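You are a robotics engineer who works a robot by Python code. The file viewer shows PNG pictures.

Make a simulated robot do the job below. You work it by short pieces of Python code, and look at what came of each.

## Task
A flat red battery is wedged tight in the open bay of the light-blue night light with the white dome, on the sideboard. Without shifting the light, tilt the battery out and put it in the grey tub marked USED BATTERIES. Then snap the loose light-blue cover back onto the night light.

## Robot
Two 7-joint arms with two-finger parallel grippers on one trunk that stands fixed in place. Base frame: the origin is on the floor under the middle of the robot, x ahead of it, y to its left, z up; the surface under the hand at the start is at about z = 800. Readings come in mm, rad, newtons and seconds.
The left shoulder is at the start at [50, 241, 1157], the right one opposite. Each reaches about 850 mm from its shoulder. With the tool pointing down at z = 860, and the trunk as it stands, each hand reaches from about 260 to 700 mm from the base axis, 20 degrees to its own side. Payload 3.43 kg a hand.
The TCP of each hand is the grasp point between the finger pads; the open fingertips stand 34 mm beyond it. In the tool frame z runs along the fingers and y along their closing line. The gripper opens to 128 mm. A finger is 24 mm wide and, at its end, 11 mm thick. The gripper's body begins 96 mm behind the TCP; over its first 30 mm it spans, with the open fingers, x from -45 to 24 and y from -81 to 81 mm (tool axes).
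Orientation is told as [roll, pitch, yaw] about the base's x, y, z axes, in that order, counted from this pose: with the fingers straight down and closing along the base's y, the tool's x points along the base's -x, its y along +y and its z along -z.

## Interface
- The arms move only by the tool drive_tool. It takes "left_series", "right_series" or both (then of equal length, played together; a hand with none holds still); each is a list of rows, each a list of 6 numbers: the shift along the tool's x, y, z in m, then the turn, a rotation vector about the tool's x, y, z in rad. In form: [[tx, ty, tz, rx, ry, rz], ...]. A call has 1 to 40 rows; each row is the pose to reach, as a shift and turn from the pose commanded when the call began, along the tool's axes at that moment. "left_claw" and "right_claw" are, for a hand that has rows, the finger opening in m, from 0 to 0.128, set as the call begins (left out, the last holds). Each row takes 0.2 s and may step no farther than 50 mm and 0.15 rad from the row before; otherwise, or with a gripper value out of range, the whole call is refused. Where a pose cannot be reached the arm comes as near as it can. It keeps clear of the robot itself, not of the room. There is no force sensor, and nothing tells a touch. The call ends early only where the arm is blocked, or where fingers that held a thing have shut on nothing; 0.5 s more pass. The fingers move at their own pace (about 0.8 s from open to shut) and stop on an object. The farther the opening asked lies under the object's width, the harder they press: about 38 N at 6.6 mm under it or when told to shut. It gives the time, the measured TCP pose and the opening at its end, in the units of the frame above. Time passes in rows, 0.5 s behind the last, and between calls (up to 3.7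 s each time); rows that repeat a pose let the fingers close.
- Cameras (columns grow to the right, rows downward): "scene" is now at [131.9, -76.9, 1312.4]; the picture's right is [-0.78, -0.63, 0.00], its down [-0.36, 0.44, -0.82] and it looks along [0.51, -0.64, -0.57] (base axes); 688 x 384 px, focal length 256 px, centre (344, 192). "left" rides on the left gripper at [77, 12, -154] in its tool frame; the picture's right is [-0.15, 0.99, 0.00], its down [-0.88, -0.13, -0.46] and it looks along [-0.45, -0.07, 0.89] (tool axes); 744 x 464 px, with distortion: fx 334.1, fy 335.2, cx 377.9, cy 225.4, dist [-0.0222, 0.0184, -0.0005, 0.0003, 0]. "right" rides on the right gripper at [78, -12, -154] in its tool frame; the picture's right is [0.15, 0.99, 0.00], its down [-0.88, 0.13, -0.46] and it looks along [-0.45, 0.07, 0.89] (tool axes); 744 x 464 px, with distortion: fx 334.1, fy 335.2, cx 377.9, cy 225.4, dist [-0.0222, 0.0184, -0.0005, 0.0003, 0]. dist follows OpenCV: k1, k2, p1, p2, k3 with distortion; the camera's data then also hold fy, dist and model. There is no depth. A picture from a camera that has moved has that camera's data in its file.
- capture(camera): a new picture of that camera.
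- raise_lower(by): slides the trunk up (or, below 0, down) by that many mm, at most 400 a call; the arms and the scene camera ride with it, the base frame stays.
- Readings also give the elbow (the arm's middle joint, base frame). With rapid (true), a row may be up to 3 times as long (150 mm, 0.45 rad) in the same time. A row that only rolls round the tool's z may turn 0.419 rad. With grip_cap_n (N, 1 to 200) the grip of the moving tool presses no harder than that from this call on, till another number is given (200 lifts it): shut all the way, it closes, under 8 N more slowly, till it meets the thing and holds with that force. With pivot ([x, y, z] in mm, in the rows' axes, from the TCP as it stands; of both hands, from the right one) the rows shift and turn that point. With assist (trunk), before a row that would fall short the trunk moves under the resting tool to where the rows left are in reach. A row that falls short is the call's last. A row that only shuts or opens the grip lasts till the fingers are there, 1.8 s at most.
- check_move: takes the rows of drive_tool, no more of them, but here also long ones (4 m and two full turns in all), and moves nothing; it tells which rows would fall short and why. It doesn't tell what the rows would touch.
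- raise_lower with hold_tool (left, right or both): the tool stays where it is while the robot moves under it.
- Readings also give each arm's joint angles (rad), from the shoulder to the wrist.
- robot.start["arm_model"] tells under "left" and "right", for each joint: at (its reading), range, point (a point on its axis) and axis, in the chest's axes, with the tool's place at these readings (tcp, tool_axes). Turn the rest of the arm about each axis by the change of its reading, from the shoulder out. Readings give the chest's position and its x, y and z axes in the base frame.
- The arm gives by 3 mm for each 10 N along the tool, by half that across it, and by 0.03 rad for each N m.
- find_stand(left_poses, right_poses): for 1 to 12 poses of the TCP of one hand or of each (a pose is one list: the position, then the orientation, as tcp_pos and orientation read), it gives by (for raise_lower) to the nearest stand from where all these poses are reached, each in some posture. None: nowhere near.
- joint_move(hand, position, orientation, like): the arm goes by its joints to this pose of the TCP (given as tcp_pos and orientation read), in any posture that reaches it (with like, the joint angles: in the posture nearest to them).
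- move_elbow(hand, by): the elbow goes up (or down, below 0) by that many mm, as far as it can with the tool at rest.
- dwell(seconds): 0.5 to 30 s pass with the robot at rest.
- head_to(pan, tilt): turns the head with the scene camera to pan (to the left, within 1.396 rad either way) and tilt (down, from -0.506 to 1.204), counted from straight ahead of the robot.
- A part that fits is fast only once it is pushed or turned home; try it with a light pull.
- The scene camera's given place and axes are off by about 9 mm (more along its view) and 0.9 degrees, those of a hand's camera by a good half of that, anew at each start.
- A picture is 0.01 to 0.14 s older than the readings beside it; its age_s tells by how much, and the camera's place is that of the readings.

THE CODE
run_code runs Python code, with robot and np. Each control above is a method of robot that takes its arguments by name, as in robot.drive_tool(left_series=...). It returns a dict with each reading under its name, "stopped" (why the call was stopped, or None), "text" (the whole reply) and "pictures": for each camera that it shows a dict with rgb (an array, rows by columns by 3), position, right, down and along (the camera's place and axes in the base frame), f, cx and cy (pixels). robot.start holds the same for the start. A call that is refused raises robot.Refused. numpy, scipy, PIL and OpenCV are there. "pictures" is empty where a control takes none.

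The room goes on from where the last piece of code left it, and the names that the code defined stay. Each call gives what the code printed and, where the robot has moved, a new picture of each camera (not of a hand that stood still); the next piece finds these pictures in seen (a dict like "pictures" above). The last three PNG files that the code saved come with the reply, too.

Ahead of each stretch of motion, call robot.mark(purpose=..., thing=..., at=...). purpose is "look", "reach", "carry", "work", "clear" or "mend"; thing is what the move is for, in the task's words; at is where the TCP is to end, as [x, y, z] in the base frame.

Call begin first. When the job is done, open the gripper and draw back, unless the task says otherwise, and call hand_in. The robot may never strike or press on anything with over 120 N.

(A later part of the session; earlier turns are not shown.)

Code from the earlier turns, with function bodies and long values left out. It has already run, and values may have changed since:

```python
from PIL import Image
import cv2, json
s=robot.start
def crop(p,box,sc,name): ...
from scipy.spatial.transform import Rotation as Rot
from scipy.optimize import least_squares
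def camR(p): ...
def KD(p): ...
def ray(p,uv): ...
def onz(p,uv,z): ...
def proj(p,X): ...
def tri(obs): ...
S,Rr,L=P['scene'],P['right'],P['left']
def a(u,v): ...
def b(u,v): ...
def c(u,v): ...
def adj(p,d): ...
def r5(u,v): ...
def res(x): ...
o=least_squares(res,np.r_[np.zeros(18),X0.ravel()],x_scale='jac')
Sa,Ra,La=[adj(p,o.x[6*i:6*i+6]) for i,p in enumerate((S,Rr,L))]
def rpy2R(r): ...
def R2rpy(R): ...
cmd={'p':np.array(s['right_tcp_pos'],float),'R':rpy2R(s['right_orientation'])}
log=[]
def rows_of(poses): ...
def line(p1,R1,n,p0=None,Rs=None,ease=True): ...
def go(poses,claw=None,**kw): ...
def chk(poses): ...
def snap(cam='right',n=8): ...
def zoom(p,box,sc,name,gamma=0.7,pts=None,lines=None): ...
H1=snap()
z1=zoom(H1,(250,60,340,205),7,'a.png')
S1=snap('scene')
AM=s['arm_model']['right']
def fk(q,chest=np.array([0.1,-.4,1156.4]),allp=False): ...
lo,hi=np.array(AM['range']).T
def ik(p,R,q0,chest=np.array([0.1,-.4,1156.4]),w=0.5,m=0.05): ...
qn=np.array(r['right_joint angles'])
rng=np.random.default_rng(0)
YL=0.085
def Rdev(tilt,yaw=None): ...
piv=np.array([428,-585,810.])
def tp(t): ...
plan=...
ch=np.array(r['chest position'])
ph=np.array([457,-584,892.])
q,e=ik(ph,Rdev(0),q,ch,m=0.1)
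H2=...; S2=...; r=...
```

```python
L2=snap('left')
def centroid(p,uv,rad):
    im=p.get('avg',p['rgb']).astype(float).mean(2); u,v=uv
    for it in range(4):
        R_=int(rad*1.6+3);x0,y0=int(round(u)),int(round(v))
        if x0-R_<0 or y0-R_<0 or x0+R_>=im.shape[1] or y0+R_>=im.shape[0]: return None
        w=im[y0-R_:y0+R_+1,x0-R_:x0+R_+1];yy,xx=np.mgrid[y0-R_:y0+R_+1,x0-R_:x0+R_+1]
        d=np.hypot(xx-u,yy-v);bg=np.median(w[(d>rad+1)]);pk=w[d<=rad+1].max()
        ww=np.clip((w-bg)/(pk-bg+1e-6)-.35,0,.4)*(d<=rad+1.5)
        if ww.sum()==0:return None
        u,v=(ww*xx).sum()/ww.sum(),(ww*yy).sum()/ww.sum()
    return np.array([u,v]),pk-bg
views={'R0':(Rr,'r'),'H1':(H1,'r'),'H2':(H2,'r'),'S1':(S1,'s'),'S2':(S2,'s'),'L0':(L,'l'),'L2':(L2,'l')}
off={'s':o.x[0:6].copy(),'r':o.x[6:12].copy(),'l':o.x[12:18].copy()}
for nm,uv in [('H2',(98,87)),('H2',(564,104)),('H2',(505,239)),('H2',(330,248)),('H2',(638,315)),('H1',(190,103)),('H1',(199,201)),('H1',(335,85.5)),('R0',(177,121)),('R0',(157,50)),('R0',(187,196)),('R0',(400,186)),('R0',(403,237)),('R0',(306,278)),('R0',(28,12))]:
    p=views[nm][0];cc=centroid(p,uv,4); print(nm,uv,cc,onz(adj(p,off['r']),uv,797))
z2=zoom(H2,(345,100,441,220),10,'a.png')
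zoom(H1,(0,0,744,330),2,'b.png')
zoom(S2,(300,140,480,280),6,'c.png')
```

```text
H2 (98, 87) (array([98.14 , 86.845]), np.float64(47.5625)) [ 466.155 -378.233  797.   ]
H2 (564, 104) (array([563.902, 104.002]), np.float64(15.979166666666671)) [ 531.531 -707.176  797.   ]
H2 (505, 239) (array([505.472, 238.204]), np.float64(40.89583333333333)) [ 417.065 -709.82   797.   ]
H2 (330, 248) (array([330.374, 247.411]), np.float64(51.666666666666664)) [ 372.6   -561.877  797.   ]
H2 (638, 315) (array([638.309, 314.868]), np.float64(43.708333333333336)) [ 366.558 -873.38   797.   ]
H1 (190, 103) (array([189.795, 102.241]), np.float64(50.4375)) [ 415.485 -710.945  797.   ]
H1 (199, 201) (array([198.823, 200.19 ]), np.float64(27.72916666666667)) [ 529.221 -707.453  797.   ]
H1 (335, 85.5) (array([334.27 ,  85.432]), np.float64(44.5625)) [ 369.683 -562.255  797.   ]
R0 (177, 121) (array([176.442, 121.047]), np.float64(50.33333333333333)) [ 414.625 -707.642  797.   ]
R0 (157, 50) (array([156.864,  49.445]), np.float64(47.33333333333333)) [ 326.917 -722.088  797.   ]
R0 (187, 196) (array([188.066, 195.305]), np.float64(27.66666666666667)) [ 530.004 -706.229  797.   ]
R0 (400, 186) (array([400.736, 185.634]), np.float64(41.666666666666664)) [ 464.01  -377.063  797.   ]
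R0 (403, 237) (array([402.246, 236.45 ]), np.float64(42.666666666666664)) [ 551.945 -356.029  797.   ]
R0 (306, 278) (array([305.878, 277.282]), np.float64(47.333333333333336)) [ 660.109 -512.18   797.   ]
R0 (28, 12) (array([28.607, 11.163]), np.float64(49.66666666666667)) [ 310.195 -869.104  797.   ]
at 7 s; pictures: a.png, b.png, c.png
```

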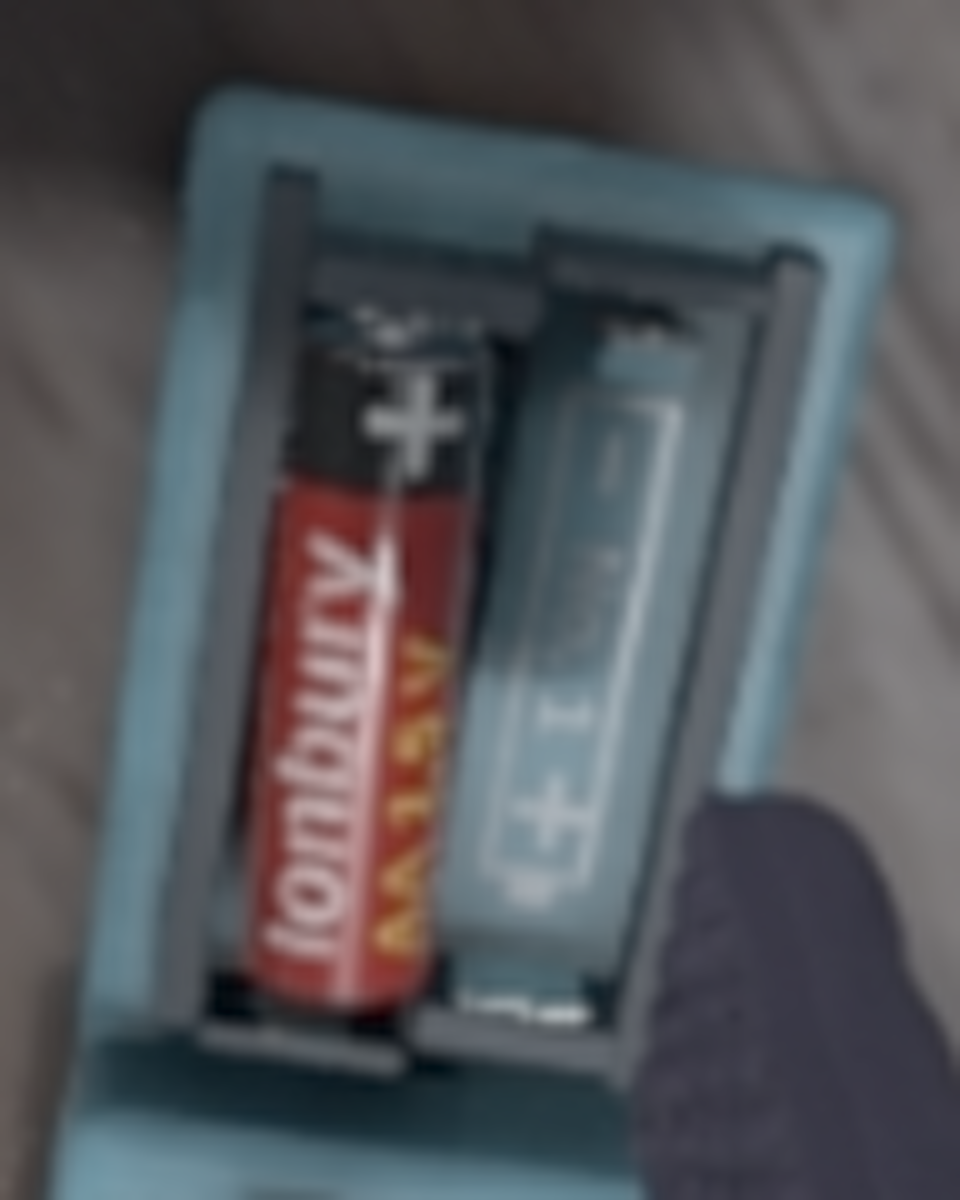

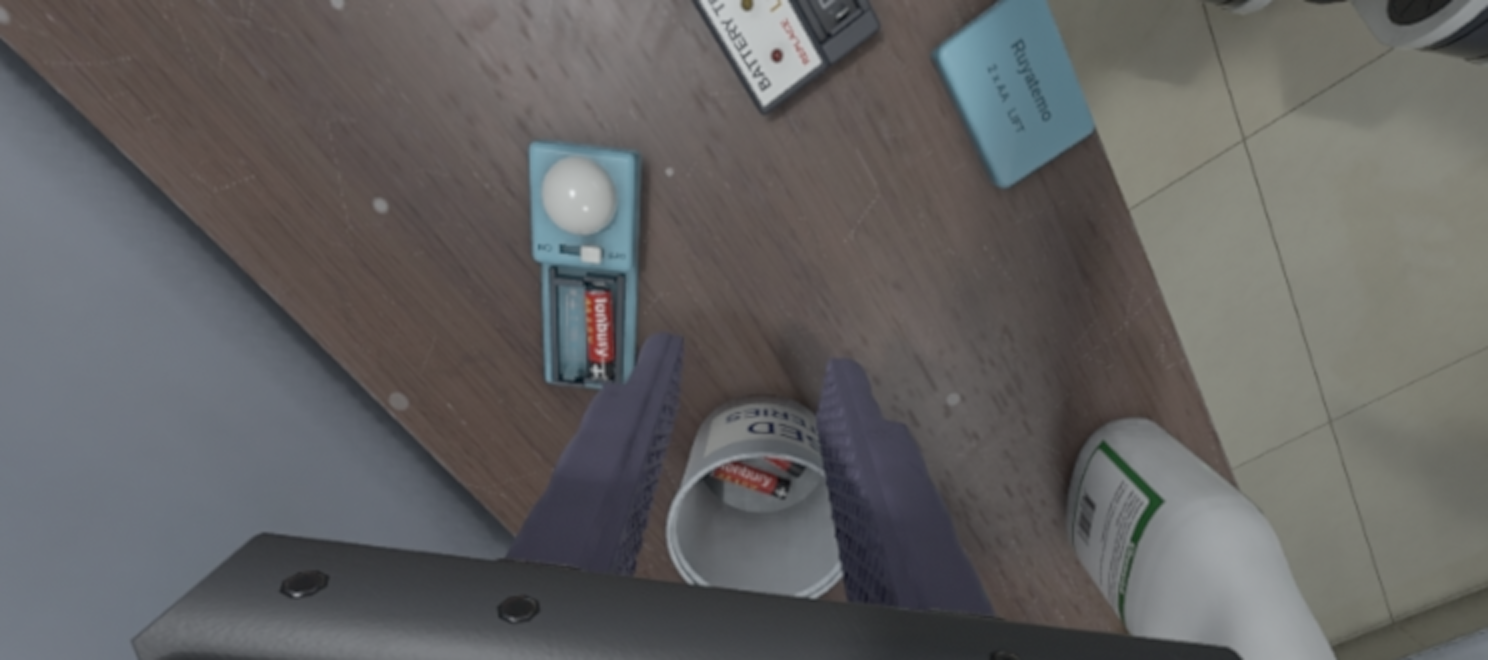

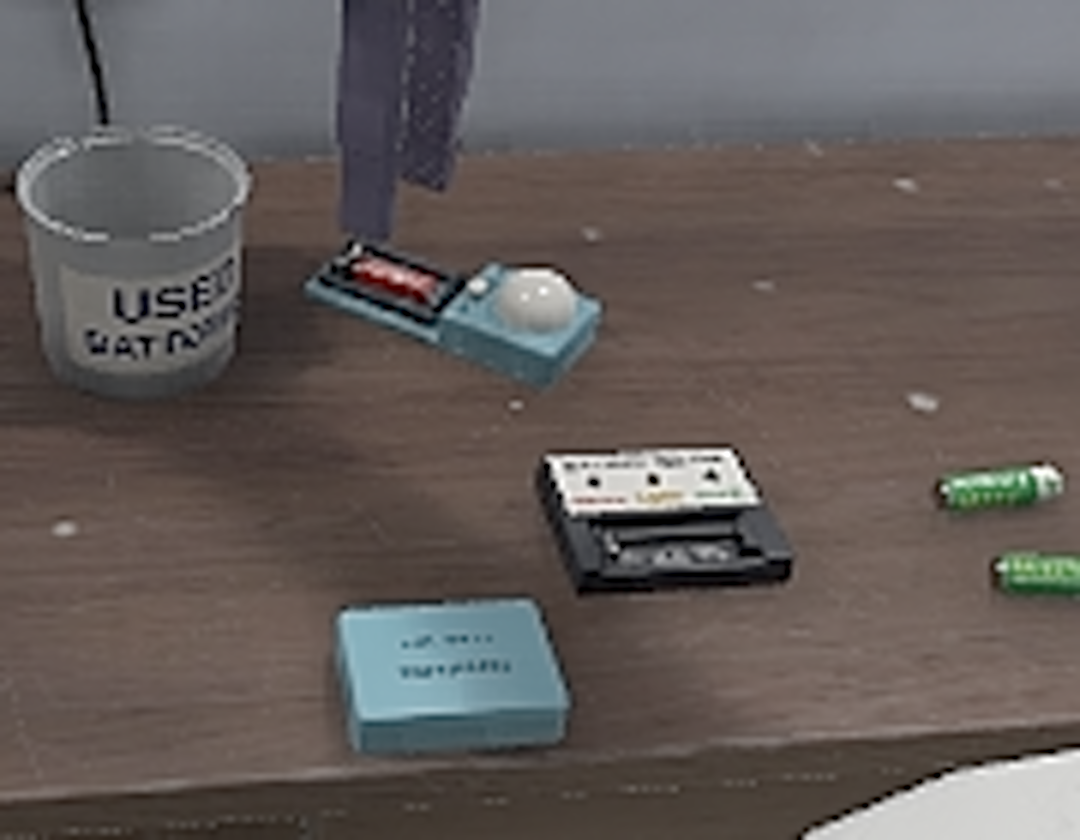

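```python
specks=np.array([[465,-377.5],[530.5,-707],[416,-709],[371,-562],[366.5,-873],[327,-722],[552,-356],[660,-512],[310,-869]])
obs=[]
for nm,(p,cm) in views.items():
    pa=adj(p,off[cm])
    for i,sp in enumerate(specks):
        uv=proj(pa,[*sp,797])[0]
        if not(5<uv[0]<p['rgb'].shape[1]-5 and 5<uv[1]<p['rgb'].shape[0]-5): continue
        rad=3 if cm!='r' else (7 if (nm=='H2' and i<2) else 4.5)
        cc=centroid(p,uv,rad)
        if cc is None or cc[1]<14 or np.linalg.norm(cc[0]-uv)>3.5: continue
        obs.append((nm,i,cc[0])); print(nm,i,cc,cc[0]-uv)
vn=list(views)
def unpack(x): return {'s':x[0:6],'r':x[6:12],'l':x[12:18]},x[18],x[19:19+2*len(specks)].reshape(-1,2),x[19+2*len(specks):].reshape(-1,6)
def res2(x):
    of,z,sp,pv=unpack(x);r_=[]
    cs={nm:adj(views[nm][0],of[views[nm][1]]+pv[j]) for j,nm in enumerate(vn)}
    for nm,i,uv in obs: r_.append((proj(cs[nm],[*sp[i],z])[0]-uv)/(0.15 if views[nm][1]!='s' else .3))
    r_.append(x[:18]/np.array([5,5,7,.009,.009,.009]+[3,3,3,.005,.005,.005]*2))
    r_.append((pv/np.array([.3,.3,.3,.001,.001,.001])).ravel())
    return np.concatenate(r_)
o2=least_squares(res2,np.r_[o.x[:18],797,specks.ravel(),np.zeros(6*len(vn))],x_scale='jac',loss='soft_l1')
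of,zt,sp,pv=unpack(o2.x);print(o2.cost,of,zt,sp,pv,sep='\n');print(o2.fun[:2*len(obs)])
print(np.sqrt(np.diag(np.linalg.inv(o2.jac.T@o2.jac)))[:27])
```

```text
R0 0 (array([400.734, 185.639]), np.float64(42.333333333333336)) [ 1.126 -0.919]
R0 1 (array([188.286, 195.562]), np.float64(26.66666666666667)) [ 1.749 -0.66 ]
R0 2 (array([176.442, 121.047]), np.float64(50.33333333333333)) [ 0.302 -0.797]
R0 3 (array([281.708, 103.946]), np.float64(39.333333333333336)) [ 1.053 -0.748]
R0 4 (array([40.96, 60.98]), np.float64(45.00000000000001)) [-0.057 -2.139]
R0 5 (array([156.865,  49.444]), np.float64(47.666666666666664)) [-0.216 -0.639]
R0 6 (array([402.246, 236.45 ]), np.float64(42.666666666666664)) [-0.765 -0.58 ]
R0 7 (array([305.878, 277.282]), np.float64(47.333333333333336)) [-0.226 -0.681]
R0 8 (array([28.461, 11.   ]), np.float64(50.333333333333336)) [ 0.427 -0.826]
H1 0 (array([476.123, 199.148]), np.float64(25.333333333333336)) [-0.186 -1.496]
H1 1 (array([198.82, 200.19]), np.float64(28.208333333333336)) [-0.617 -1.829]
H1 2 (array([189.795, 102.241]), np.float64(50.416666666666664)) [-2.12 -1.63]
H1 3 (array([334.271,  85.431]), np.float64(44.75000000000001)) [-0.804 -1.468]
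H2 1 (array([563.595, 104.409]), np.float64(23.708333333333336)) [ 0.49  -0.992]
H2 2 (array([505.473, 238.204]), np.float64(40.916666666666664)) [ 1.823 -1.64 ]
H2 3 (array([330.372, 247.412]), np.float64(52.041666666666664)) [ 0.527 -2.116]
H2 4 (array([638.31 , 314.869]), np.float64(43.87500000000001)) [ 0.687 -0.107]
S1 0 (array([312.204, 253.573]), np.float64(54.166666666666664)) [-0.311  0.835]
S1 1 (array([365.499, 188.965]), np.float64(44.12500000000001)) [0.031 0.312]
S1 2 (array([394.215, 201.572]), np.float64(48.583333333333336)) [0.176 0.554]
S1 3 (array([382., 232.]), np.float64(67.58333333333333)) [0.263 1.126]
S1 4 (array([429.733, 185.826]), np.float64(37.87500000000001)) [0.834 0.341]
S1 5 (array([420.948, 210.582]), np.float64(26.291666666666664)) [0.291 0.5  ]
S1 6 (array([283.936, 241.428]), np.float64(51.708333333333336)) [-0.065 -0.138]
S1 7 (array([299.241, 199.643]), np.float64(55.375)) [-0.217 -0.059]
S1 8 (array([443.839, 192.572]), np.float64(60.16666666666667)) [0.198 0.811]
S2 0 (array([310.243, 227.638]), np.float64(81.5)) [-0.122  0.675]
S2 2 (array([397.974, 178.464]), np.float64(42.91666666666666)) [0.24  0.583]
S2 3 (array([385.5, 207. ]), np.float64(57.25)) [0.383 0.935]
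S2 4 (array([435.389, 164.389]), np.float64(27.999999999999993)) [1.05  0.877]
S2 5 (array([426.905, 187.   ]), np.float64(38.49999999999999)) [0.547 0.558]
S2 6 (array([280.078, 215.72 ]), np.float64(76.77083333333334)) [ 0.441 -0.39 ]
S2 7 (array([296.946, 176.406]), np.float64(56.041666666666664)) [-0.012 -0.031]
S2 8 (array([450.27 , 170.117]), np.float64(68.79166666666667)) [0.077 0.752]
L0 0 (array([208.822, 193.476]), np.float64(53.99999999999999)) [ 0.663 -0.355]
L0 1 (array([ 57.487, 248.648]), np.float64(34.0)) [ 0.194 -0.637]
L0 2 (array([ 16.307, 193.103]), np.float64(54.333333333333336)) [-0.572 -1.125]
L0 3 (array([ 82.851, 156.691]), np.float64(33.66666666666667)) [ 0.754 -0.712]
L0 6 (array([235.679, 235.708]), np.float64(14.666666666666664)) [-0.722  0.743]
L2 0 (array([182.391, 215.14 ]), np.float64(58.375)) [-1.497 -0.765]
L2 1 (array([  9.834, 276.402]), np.float64(33.62500000000001)) [-3.105 -1.281]
L2 3 (array([ 32.28 , 173.278]), np.float64(38.37500000000001)) [-2.442 -1.777]
25.166981273767533
{'s': array([ 1.082,  8.789, -2.273, -0.005,  0.009, -0.019]), 'r': array([ 2.709,  2.922, -6.223, -0.008, -0.004, -0.001]), 'l': array([1.628, 0.167, 5.882, 0.   , 0.   , 0.001])}
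795.547758251393
[[ 465.363 -377.014]
 [ 530.971 -709.276]
 [ 416.004 -712.434]
 [ 370.828 -562.65 ]
 [ 364.052 -878.095]
 [ 326.475 -725.757]
 [ 554.129 -358.598]
 [ 662.813 -515.309]
 [ 308.621 -873.585]]
[[-0.089 -0.108 -0.13   0.001 -0.002  0.   ]
 [ 0.087  0.063  0.263 -0.     0.    -0.   ]
 [ 0.022  0.063 -0.113 -0.001  0.001 -0.   ]
 [ 0.005 -0.011  0.026  0.     0.    -0.   ]
 [-0.001  0.027 -0.03  -0.     0.    -0.   ]
 [-0.161 -0.036 -0.052  0.    -0.002  0.   ]
 [ 0.183  0.038  0.081 -0.     0.002 -0.   ]]
[ 0.407 -0.217 -2.763 -2.081 -0.196  0.354  0.289  0.193 -0.016 -0.    -0.02   0.011  0.073  0.082  0.121 -0.011  0.059  0.138 -1.113 -0.152  0.681  0.578
 -0.224 -0.256  0.608  0.051 -0.152 -0.785 -0.185  0.819  0.382  0.055  0.052  0.175  0.139  0.204 -0.32   0.716  0.128 -0.278 -0.653 -0.964 -0.462  1.269
  0.149  0.059  0.354 -0.032  0.139 -0.23   0.408 -0.42   0.265  0.433  0.469 -0.191 -0.379 -0.33  -0.661 -0.206 -0.166  0.122 -0.459  0.552  0.101 -0.388
  1.225  0.139  0.077  0.313 -0.586 -1.149  1.468  1.792 -0.862 -0.776 -0.217  0.061  0.667 -0.212 -0.206 -0.023  0.037  0.317]
[2.519 4.478 3.322 0.004 0.004 0.003 0.902 2.177 4.117 0.002 0.003 0.003 1.724 2.273 4.615 0.002 0.003 0.003 4.558 0.653 0.572 0.785 0.999 0.686 0.875 0.444
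 0.418]
at 7 s; pictures: none, as the robot has not moved
```

```python
def tile(items,sc,name,gamma=.6):
    ims=[]
    for p,box in items:
        zoom(p,box,sc,'tmp.jpg',gamma); ims.append(np.array(Image.open('tmp.jpg')))
    Image.fromarray(np.hstack(ims)).save(name)
tile([(Rr,(225,145,285,215)),(Rr,(465,175,525,245))],12,'a.png')
tile([(H1,(295,155,355,225)),(H1,(400,170,460,240))],12,'b.png')
tile([(S,(320,125,400,185)),(S2,(345,130,395,190))],11,'c.png')
```

```text
at 7 s; pictures: a.png, b.png, c.png
```

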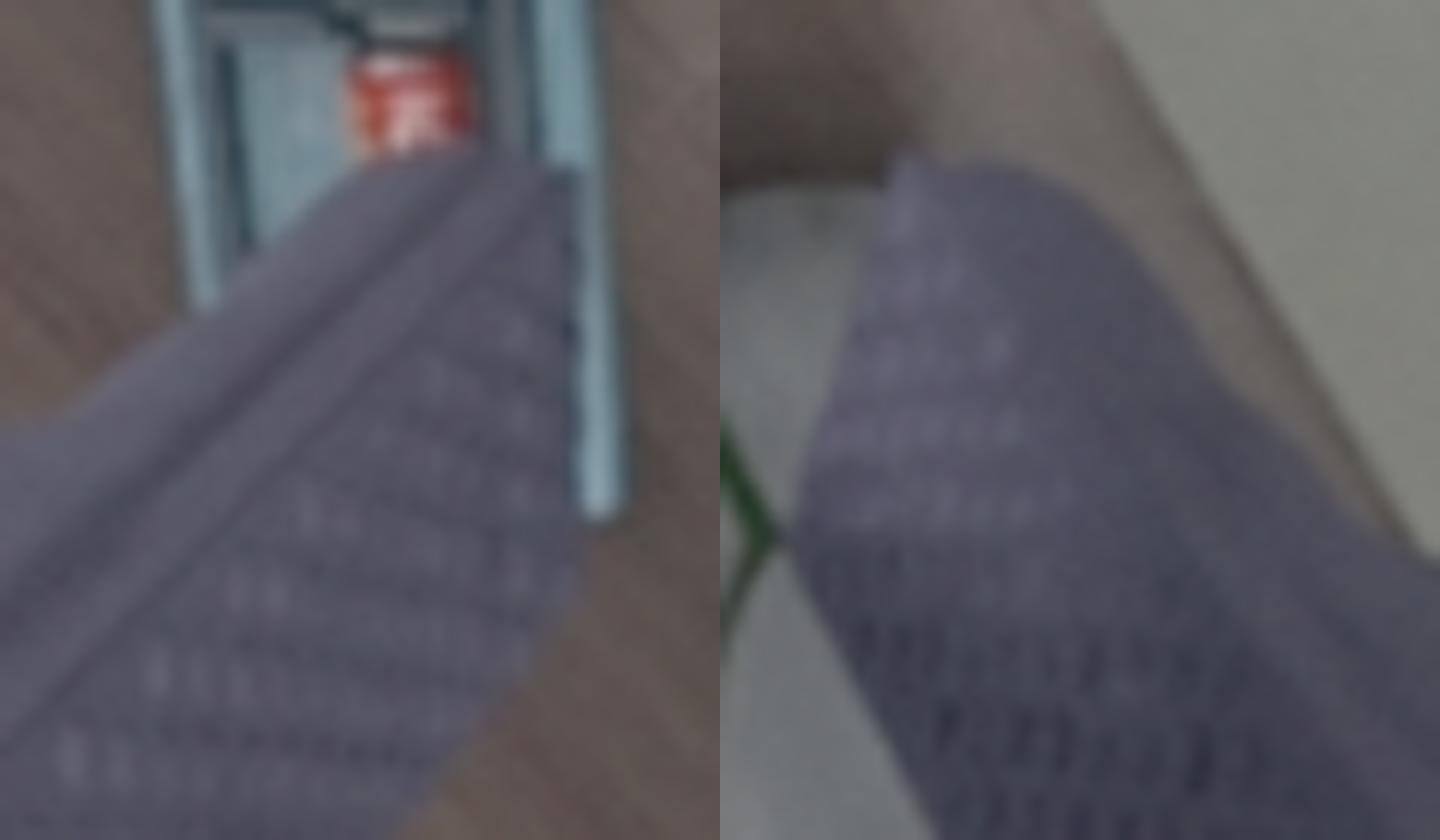

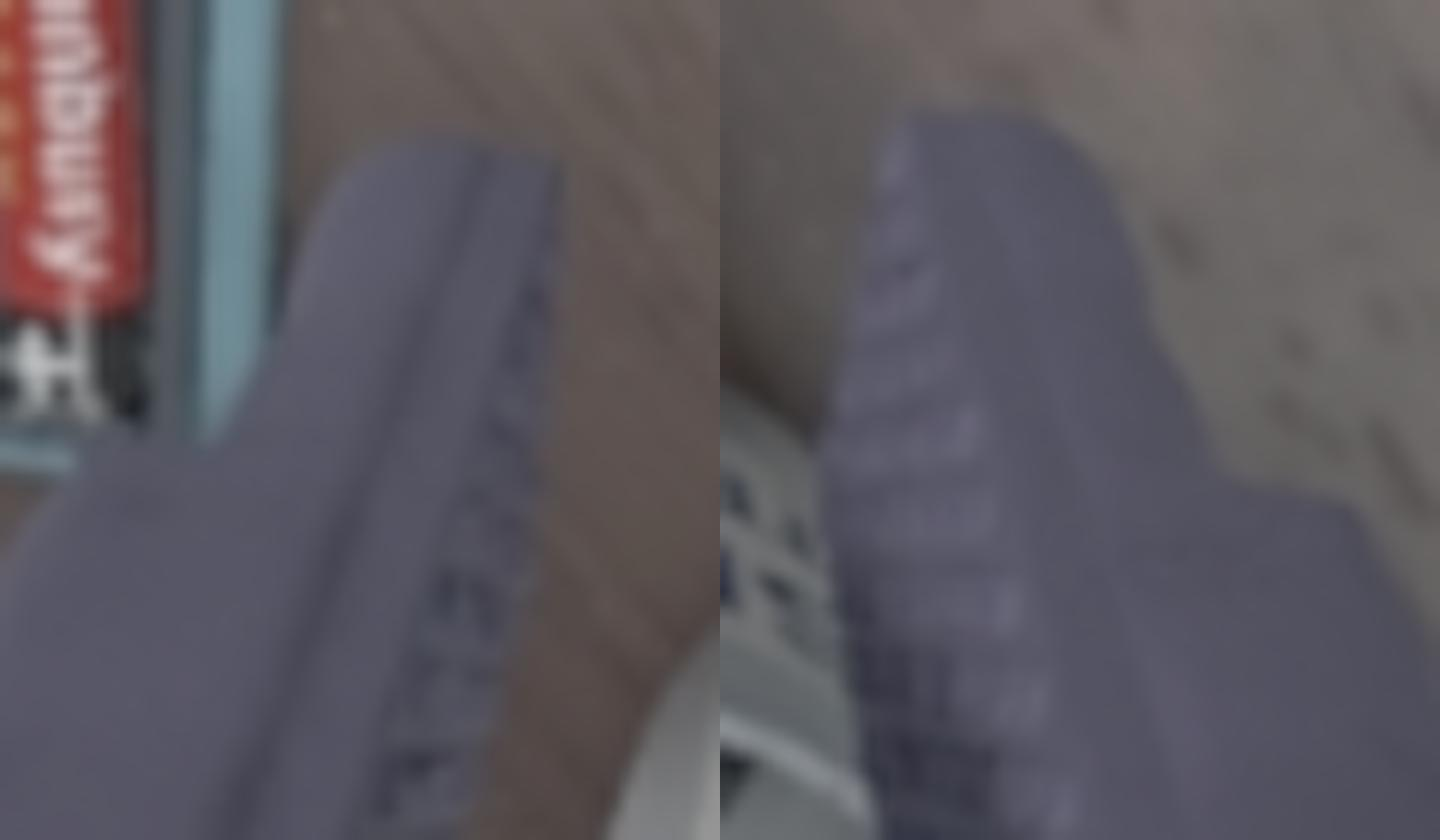

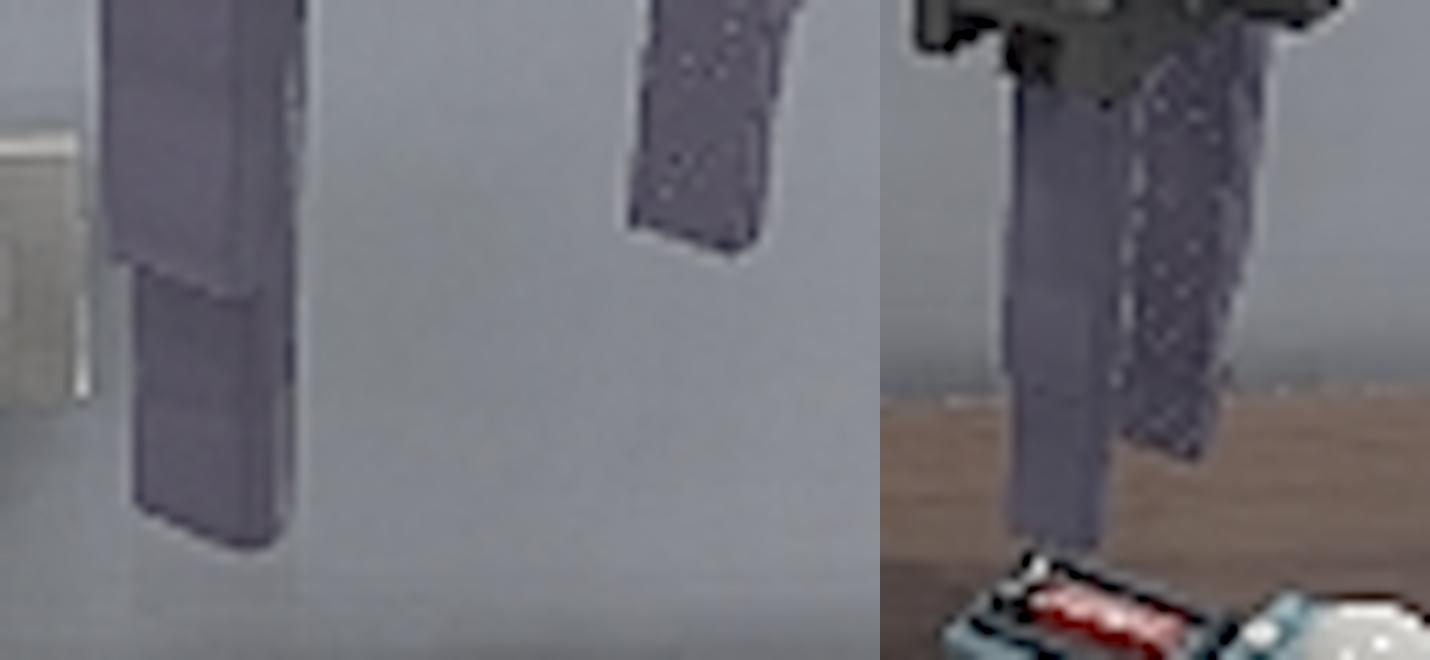

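```python
T={'R0':(np.array(s['right_tcp_pos']),rpy2R(s['right_orientation']),128.2),'H1':(np.array(log[0][2]['right_tcp_pos']),rpy2R(log[0][2]['right_orientation']),44.3),'H2':(np.array(log[1][2]['right_tcp_pos']),rpy2R(log[1][2]['right_orientation']),44.3)}
cl=[]
for k,(p_,R_,w_) in T.items():
    v=views[k][0]; cl.append((R_.T@(v['position']-p_),R_.T@camR(v))); print(cl[-1][0],cl[-1][1].T.ravel())
CT=dict(Rr); CT['position']=np.mean([c_[0] for c_ in cl],0); CT['right'],CT['down'],CT['along']=np.mean([c_[1] for c_ in cl],0).T
fobs=[(1,-1,128.2,(272.9,158.1)),(1,1,128.2,(479.5,186.9)),(-1,-1,128.2,(273.3,191.6)),(-1,1,128.2,(470.4,219.1)),(1,-1,44.3,(341.6,167.9)),(1,1,44.3,(414.0,178.5)),(-1,1,44.3,(407.9,207.9))]
def res3(x):
    r_=[res2(x[:-2])];of=unpack(x[:-2])[0];ct=adj(CT,of['r']);hw,g=x[-2:]
    for sx,sy,w,uv in fobs: r_.append((proj(ct,[sx*hw,sy*(w/2+g),34])[0]-uv)/np.array([.4,.5 if sx>0 else 1.5]))
    sa=adj(S1,of['s']);p_,R_,w=T['R0']
    r_.append((proj(sa,p_+R_@[-hw,-w/2,34])[0]-(320+628.5/11-.5,125+228.5/11-.5))/.6)
    r_.append((proj(sa,p_+R_@[hw,-w/2,34])[0]-(320+738.5/11-.5,125+260.5/11-.5))/.6)
    sa=adj(S2,of['s']);p_,R_,w=T['H2']
    r_.append((proj(sa,p_+R_@[hw,w/2,34])[0]-(345+(1122.5-880)/11-.5,130+442.5/11-.5))/.6)
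    r_.append((proj(sa,p_+R_@[-hw,w/2,34])[0]-(345+(1195.5-880)/11-.5,130+465.5/11-.5))/.6)
    r_.append([(hw-12)/.4,g/.5]);return np.concatenate(r_)
o3=least_squares(res3,np.r_[o2.x,12,0],x_scale='jac',loss='soft_l1')
of,zt,sp,pv=unpack(o3.x[:-2]);print(o3.cost,of,zt,o3.x[-2:],pv,sep='\n');print(o3.fun[-24:])
print(np.sqrt(np.diag(np.linalg.inv(o3.jac.T@o3.jac)))[:21])
C={nm:adj(views[nm][0],of[views[nm][1]]+pv[j]) for j,nm in enumerate(vn)}
def z25(u,v): return (300+(u+.5)/5-.5,100+(v+.5)/5-.5)
F={'plus':((345,880),z2(414,422)),'switch':((318,472),z25(375,643)),'wallL_near':((427,545),z2(178,1035)),'wallR_near':((186,520),z2(620,1085)),'floor+':((252,648),z2(552,812)),'cornerL':((473,118),z25(219,852)),'cornerR':((102,80),z25(518,891)),'blockfarL':((463,530),z25(256,551))}
for k,(u1,u2) in F.items(): print(k,tri([(C['H1'],z1(*u1)),(C['H2'],u2)]))
```

```text
[  78.356  -11.421 -155.578] [ 0.147  0.989 -0.001 -0.881  0.13  -0.455 -0.45   0.068  0.89 ]
[  79.258  -12.095 -155.063] [ 0.146  0.989  0.001 -0.88   0.13  -0.456 -0.451  0.066  0.89 ]
[  77.265  -10.209 -156.106] [ 0.145  0.989  0.001 -0.88   0.13  -0.456 -0.452  0.065  0.89 ]
34.09982734549237
{'s': array([-1.709,  5.586, -0.577, -0.006,  0.012, -0.019]), 'r': array([ 1.806,  5.106, -7.543, -0.006, -0.003,  0.001]), 'l': array([ 0.464,  2.861,  5.607,  0.001, -0.001,  0.003])}
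799.0924366925742
[11.287  0.653]
[[-0.123 -0.094 -0.052  0.001 -0.002  0.   ]
 [ 0.207 -0.012  0.156 -0.     0.001  0.   ]
 [ 0.018 -0.075 -0.237 -0.     0.001 -0.001]
 [ 0.061  0.002  0.022 -0.     0.     0.   ]
 [ 0.073  0.006 -0.043  0.     0.001 -0.   ]
 [-0.162 -0.038 -0.051  0.    -0.002  0.   ]
 [ 0.169  0.06   0.079 -0.     0.002 -0.   ]]
[ 0.5    0.389 -0.013  0.785 -0.616  0.664 -1.209 -0.067  0.162 -0.086  1.106 -0.836 -0.306  1.833 -0.297 -0.194 -1.026  0.309 -1.099 -0.347 -0.452  0.223
 -1.782  1.305]
[1.995 2.042 1.658 0.003 0.003 0.002 0.448 0.539 0.822 0.002 0.002 0.002 1.31  1.696 1.983 0.002 0.003 0.002 0.94  0.546 0.497]
plus (array([ 479.016, -586.599,  820.18 ]), [array([-0.5, -0.2]), array([-0.8, -0.3])])
switch (array([ 414.061, -593.671,  827.648]), [array([-0.1, -0. ]), array([-0.2, -0.1])])
wallL_near (array([ 425.698, -580.222,  811.736]), [array([-0.7, -0.2]), array([-0.8, -0.4])])
wallR_near (array([ 429.05 , -616.37 ,  810.914]), [array([-0.1, -0. ]), array([-0.1, -0. ])])
floor+ (array([ 448.545, -606.014,  806.396]), [array([0.1, 0. ]), array([0.1, 0. ])])
cornerL (array([ 364.037, -577.632,  819.213]), [array([0.1, 0. ]), array([0.1, 0.1])])
cornerR (array([ 368.589, -628.865,  819.9  ]), [array([-0.5, -0.1]), array([-0.5, -0.2])])
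blockfarL (array([ 420.805, -573.19 ,  818.502]), [array([0.2, 0.1]), array([0.2, 0.1])])
at 7 s; pictures: none, as the robot has not moved
```

```python
DO=np.array([430.,-597.8,0]);DY=0.085
def D2B(x):
    return DO+np.array(x,float)@Rot.from_euler('z',DY).as_matrix().T
def B2D(x): return (np.array(x,float)-DO)@Rot.from_euler('z',DY).as_matrix()
def ortho(p,z,xr=(-15,72),yr=(-30,30),sc=12,gamma=.65,f=None,grid=5):
    f=f or D2B
    xs=np.arange(xr[0],xr[1],1/sc);ys=np.arange(yr[1],yr[0],-1/sc)
    X,Y=np.meshgrid(xs,ys);uv=proj(p,f(np.c_[X.ravel(),Y.ravel(),np.full(X.size,z)])).reshape(*X.shape,2).astype(np.float32)
    im=cv2.remap(p.get('avg',p['rgb']).astype(np.float32),uv[...,0],uv[...,1],cv2.INTER_CUBIC)
    im=(255*(np.clip(im,0,255)/255)**gamma).astype(np.uint8).copy()
    if grid:
        for x in range(int(np.ceil(xr[0]/grid))*grid,xr[1],grid):
            for y in range(int(np.ceil(yr[0]/grid))*grid,yr[1]+1,grid):
                cv2.circle(im,(int((x-xr[0])*sc),int((yr[1]-y)*sc)),1,(255,255,0),-1)
            if x%10==0: cv2.putText(im,str(x),(int((x-xr[0])*sc)-8,14),0,.45,(255,255,0))
        for y in range(int(np.ceil(yr[0]/10))*10,yr[1],10): cv2.putText(im,str(y),(2,int((yr[1]-y)*sc)+4),0,.45,(255,255,0))
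    return im
Image.fromarray(np.vstack([ortho(C['H1'],811.5),ortho(C['H2'],811.5)])).save('a.png')
zoom(L2,(0,165,90,265),10,'b.png')
zoom(S2,(346,174,406,210),20,'c.png')
```

```text
at 7 s; pictures: a.png, b.png, c.png
```

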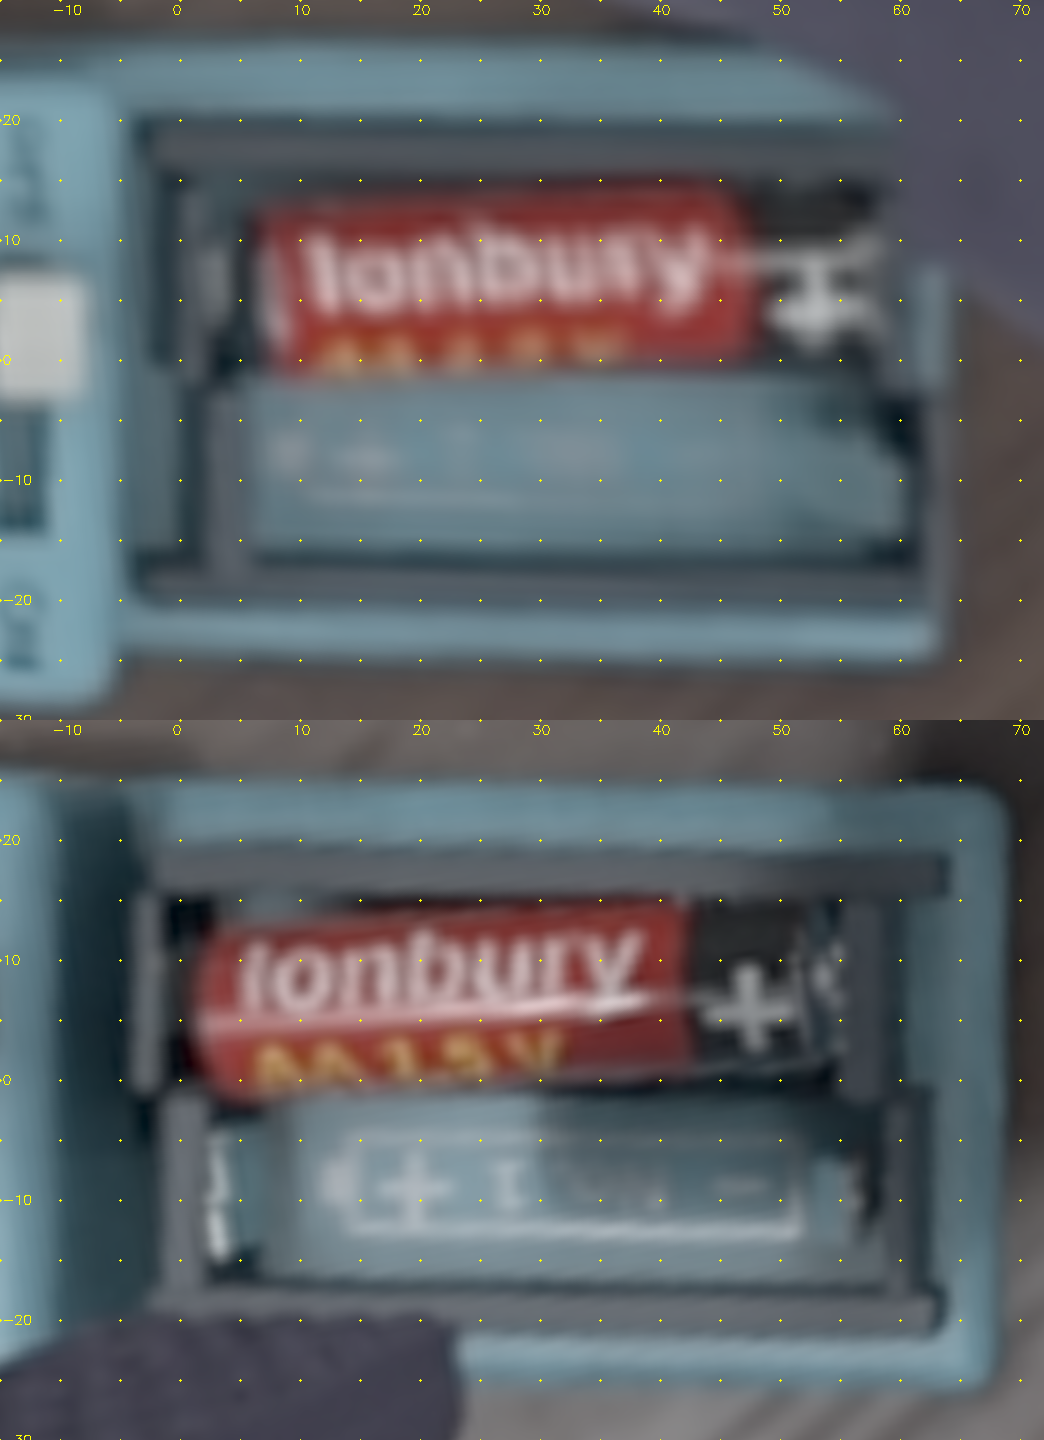

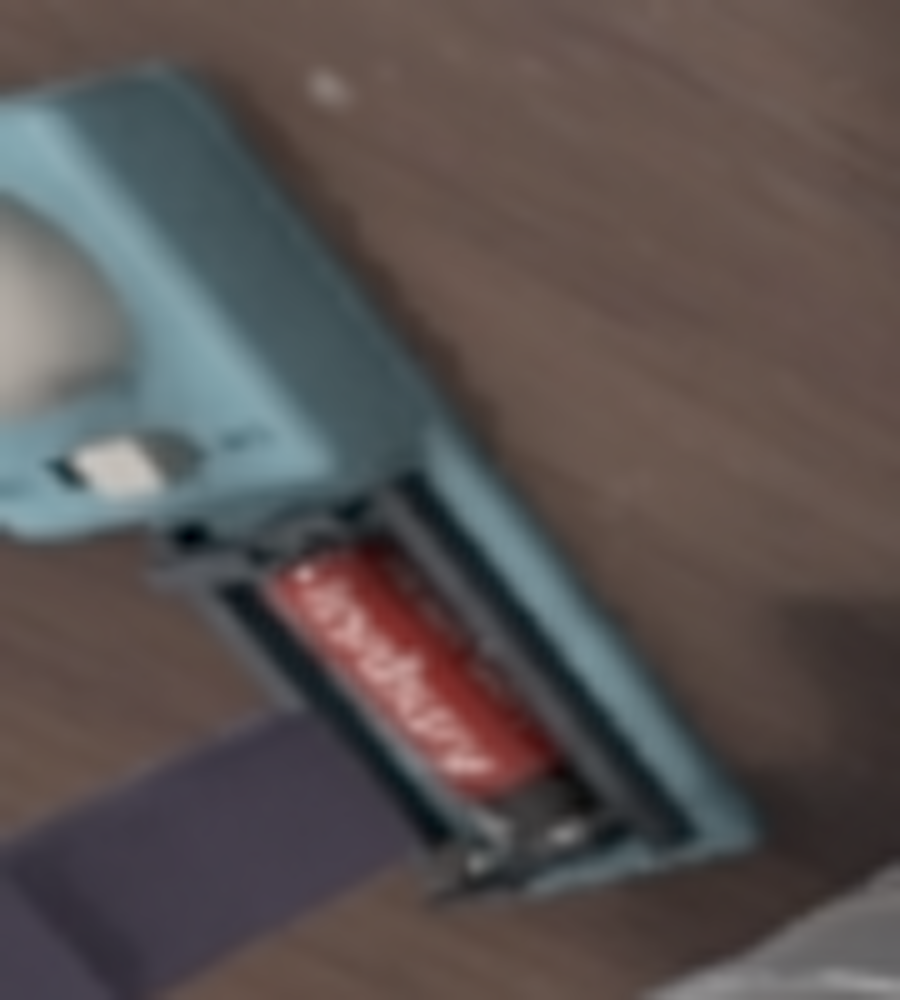

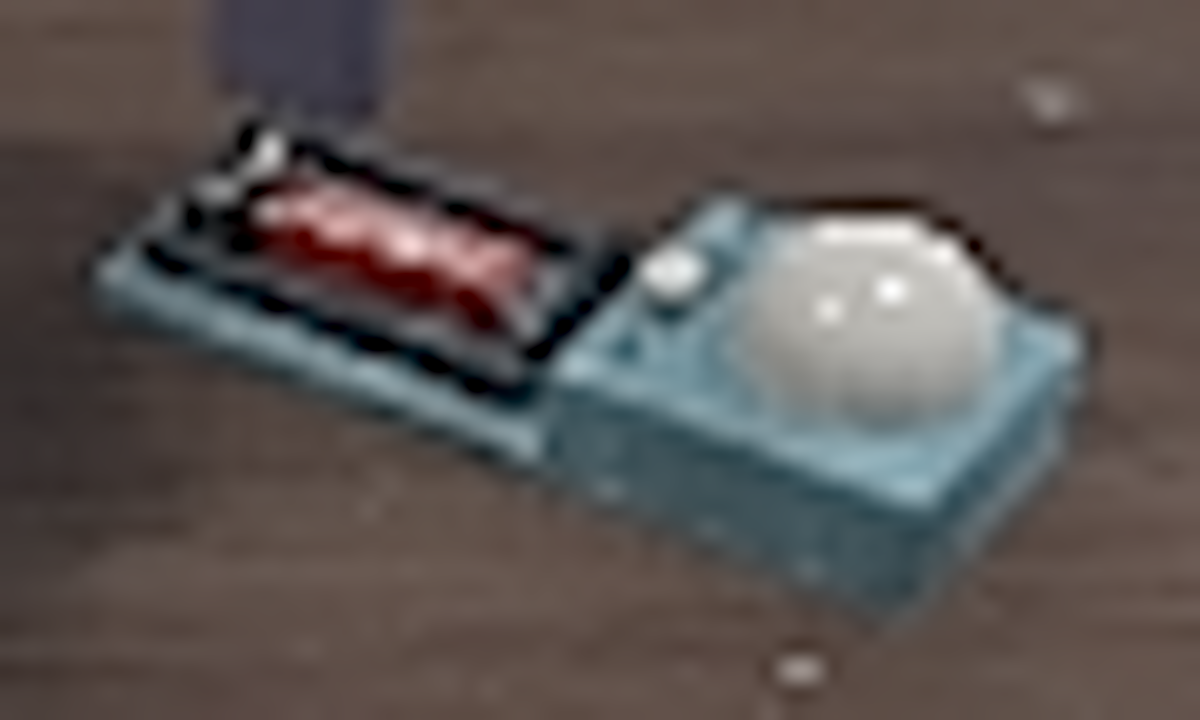

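```python
ct=adj(CT,of['r'])
def toolpose(pa):
    R=camR(pa)@camR(ct).T; return pa['position']-R@ct['position'],R
tp2,tR2=toolpose(C['H2']);print(tp2,R2rpy(tR2),cmd['p'],R2rpy(cmd['R']))
def rededges(pa,z=813.3,xs=(10,15,20,25,30,35,40)):
    im=ortho(pa,z,(0,50),(-8,22),10,1,grid=0).astype(float);red=im[...,0]-im[...,2];out=[]
    for x in xs:
        col=red[:,x*10-10:x*10+10].mean(1);idx=np.where(col>18)[0];out.append((x,22-idx[0]/10,22-idx[-1]/10))
    out=np.array(out);print(out.T);return np.polyfit(out[:,0],out[:,1:].mean(1),1)
pf=rededges(C['H2']);print(pf,rededges(C['H1']))
YB=DY+0.05
bias=tp2-cmd['p']
tgt=D2B([23,np.polyval(pf,23),825+34])
path=line(tgt-bias,Rdev(0,YB),5)
t_=robot.check_move(right_series=[[float(x) for x in r_] for r_ in rows_of(path)])['text'];print(t_)
if 'every row' in t_:
    robot.mark(purpose='reach',thing='flat red battery',at=[float(tgt[0]),float(tgt[1]),846.5])
    r=go(path,claw=22)
    H3=snap();C['H3']=adj(H3,of['r']);p_,R_=toolpose(C['H3']);print(p_,R2rpy(R_),'tip',B2D(p_+R_[:,2]*34))
    def speckres(pa):
        for i in range(len(sp)):
            uv=proj(pa,[*sp[i],zt])[0]
            if 10<uv[0]<734 and 10<uv[1]<330:
                cc=centroid(pa,uv,8 if i<2 else 5)
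                if cc is not None: print('speck',i,uv,cc[0]-uv,round(cc[1]))
    speckres(C['H3'])
    z3=zoom(C['H3'],(320,80,460,240),7,'a.png',lines=[D2B([[-2.5,19,811.5],[63.5,19,811.5],[63.5,-20.5,811.5],[-2.5,-20.5,811.5]])])
```

```text
[ 456.22  -585.632  891.142] [-0.005  0.001 -3.059] [ 457. -584.  892.] [ 0.     0.    -3.057]
[[10.  15.  20.  25.  30.  35.  40. ]
 [13.  13.7 14.2 14.4 14.7 15.  15.1]
 [-1.  -0.6 -0.3 -0.1  0.3  1.1  1.3]]
[[10.  15.  20.  25.  30.  35.  40. ]
 [13.2 13.8 14.1 14.3 14.6 15.1 15.2]
 [-1.2 -1.1 -0.7 -0.5 -0.3 -0.1  0.1]]
[0.072 5.388] [0.055 5.518]
every row is in reach
stopped None t 8.4 cmd [ 453.098 -587.186  859.858] [ 0.     0.    -3.007] meas [452.7, -586.6, 861.3] [0.0, 0.002, -3.006] w 22.0 q [-0.89, 1.967, 0.646, 1.164, -1.23, 1.415, -0.29] chest [0.1, 0.5, 1066.2]
[ 451.397 -586.665  860.406] [ 0.002  0.    -3.004] tip [ 22.283   9.215 826.406]
speck 0 [52.424 62.406] [ 2.075 -2.086] 76
speck 1 [588.267 114.611] [-2.357  0.63 ] 24
speck 2 [512.692 257.869] [-1.816  0.64 ] 44
speck 3 [319.452 259.385] [-4.371  4.18 ] 1
at 8 s; pictures: scene, right, a.png
```

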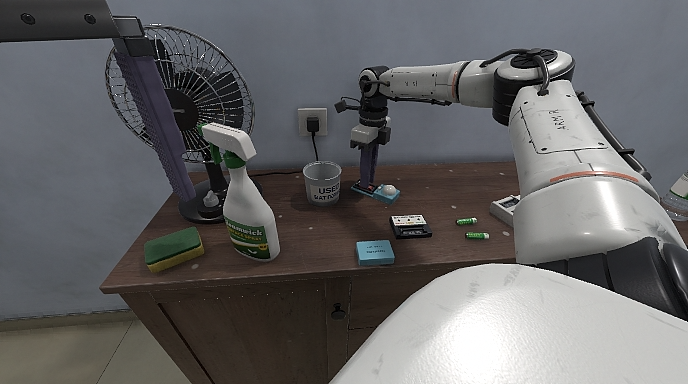

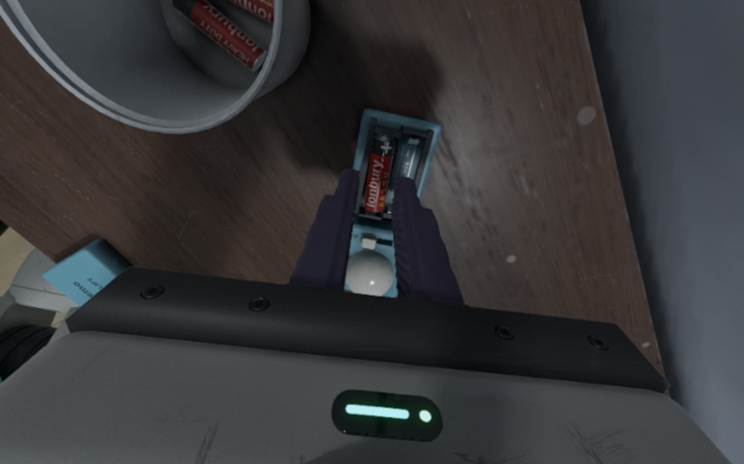

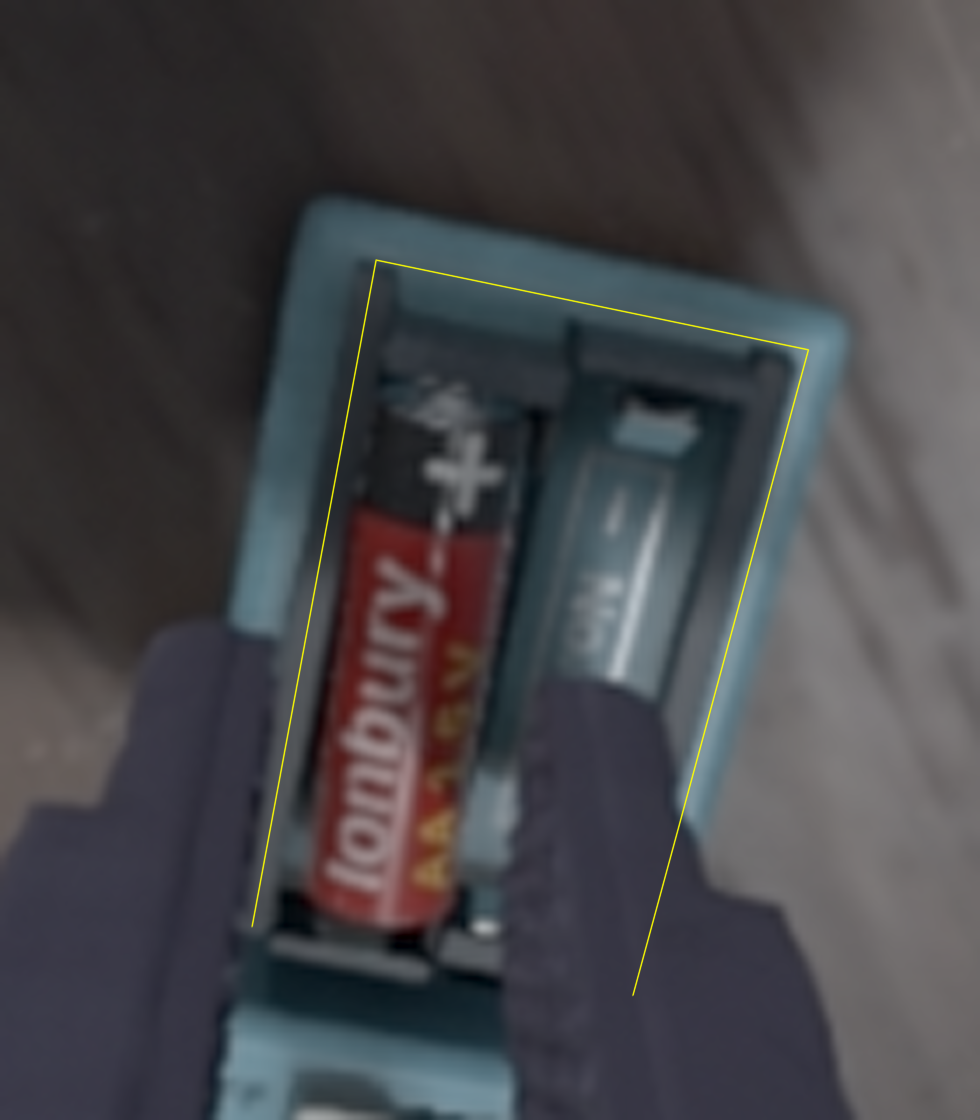

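```python
from scipy.ndimage import gaussian_filter
def handmask(w):
    m=np.full((464,744),255,np.uint8)
    cv2.fillPoly(m,[np.array([(0,345),(35,310),(100,258),(135,262),(640,318),(682,390),(744,450),(744,464),(0,464)])],0)
    for sy in(-1,1):
        pts_=[[sx*13,sy*(w/2+t),z] for sx in(-1,1) for t,z in((-1,35),(12,35),(19,8),(26,-96),(-1,-96))]
        cv2.fillPoly(m,[cv2.convexHull(proj(ct,pts_).astype(np.int32))],0)
    return cv2.erode(m,np.ones((5,5),np.uint8))
def woodmask(p,w):
    im=gaussian_filter(p.get('avg',p['rgb']).astype(float),(1,1,0))
    m=handmask(w)>0
    def blk(pts_):
        mm=np.zeros(m.shape,np.uint8); cv2.fillPoly(mm,[cv2.convexHull(np.clip(proj(p,pts_),-3000,3000).astype(np.int32))],1); return mm>0
    m&=~blk(D2B([[x,y,z] for x in(-72,72) for y in(-31,29) for z in(799,835)]))
    an=np.linspace(0,6.28,24);m&=~blk([[523+52*np.cos(t),-483+52*np.sin(t),z] for t in an for z in(799,890)])
    m&=~(im[...,2]>im[...,0]+8)
    return m
def patch(p,c,h=16,st=.8,z=None,mask=None):
    g=np.arange(-h,h+.01,st);X,Y=np.meshgrid(g+c[0],g+c[1])
    uv=proj(p,np.c_[X.ravel(),Y.ravel(),np.full(X.size,zt if z is None else z)]).reshape(*X.shape,2).astype(np.float32)
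    if uv.min()<2 or uv[...,0].max()>741 or uv[...,1].max()>461: return None
    if mask is not None and cv2.remap(mask.astype(np.uint8),uv[...,0],uv[...,1],cv2.INTER_NEAREST).min()==0: return None
    if 'g' not in p: p['g']=p.get('avg',p['rgb']).astype(np.float32).mean(2)
    im=cv2.remap(p['g'],uv[...,0],uv[...,1],cv2.INTER_CUBIC)
    return (gaussian_filter(im,1.2)-gaussian_filter(im,5)).astype(np.float32)
def matches(pa,wa,pb,wb,step=18,thr=.72):
    ma,mb=woodmask(pa,wa),woodmask(pb,wb);out=[]
    for x in range(230,700,step):
        for y in range(-850,-280,step):
            if not 480<.705*x-.709*y<870: continue
            A=patch(pa,(x,y),12.8,mask=ma)
            if A is None: continue
            B=patch(pb,(x,y),17.6,mask=mb)
            if B is None: continue
            cc=cv2.matchTemplate(B,A,cv2.TM_CCOEFF_NORMED);j,i=np.unravel_index(cc.argmax(),cc.shape)
            if cc[j,i]<thr or not(0<i<cc.shape[1]-1 and 0<j<cc.shape[0]-1): continue
            g=np.array([cc[j,i+1]-cc[j,i-1],cc[j+1,i]-cc[j-1,i]])/2
            hxy=(cc[j+1,i+1]+cc[j-1,i-1]-cc[j+1,i-1]-cc[j-1,i+1])/4
            Hs=np.array([[cc[j,i+1]+cc[j,i-1]-2*cc[j,i],hxy],[hxy,cc[j+1,i]+cc[j-1,i]-2*cc[j,i]]])
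            if np.linalg.eigvalsh(Hs).max()>-.035: continue
            d=(np.array([i,j])-np.linalg.solve(Hs,g)-(cc.shape[0]-1)/2)*.8
            out.append((proj(pa,[x,y,zt])[0],proj(pb,[x+d[0],y+d[1],zt])[0],d,(x,y)))
    return out
W={'R0':128.2,'H1':44.3,'H2':44.3,'H3':22}
M={}
for A_,B_ in (('R0','H1'),('H1','H2'),('H2','H3'),('H1','H3'),('R0','H2')):
    M[A_,B_]=matches(C[A_],W[A_],C[B_],W[B_]);d=np.array([m[2] for m in M[A_,B_]]);print(A_,B_,len(d),d.mean(0) if len(d) else 0,d.std(0) if len(d) else 0)
tile([(H3,(330,160,430,230))],12,'a.png',.5)
```

```text
R0 H1 95 [-0.006  0.092] [0.355 0.509]
H1 H2 38 [-0.02  -0.143] [0.212 0.148]
H2 H3 68 [-1.092  1.415] [0.36  0.242]
H1 H3 42 [-1.183  1.327] [0.292 0.331]
R0 H2 34 [-0.011 -0.054] [0.14  0.144]
at 8 s; pictures: a.png
```

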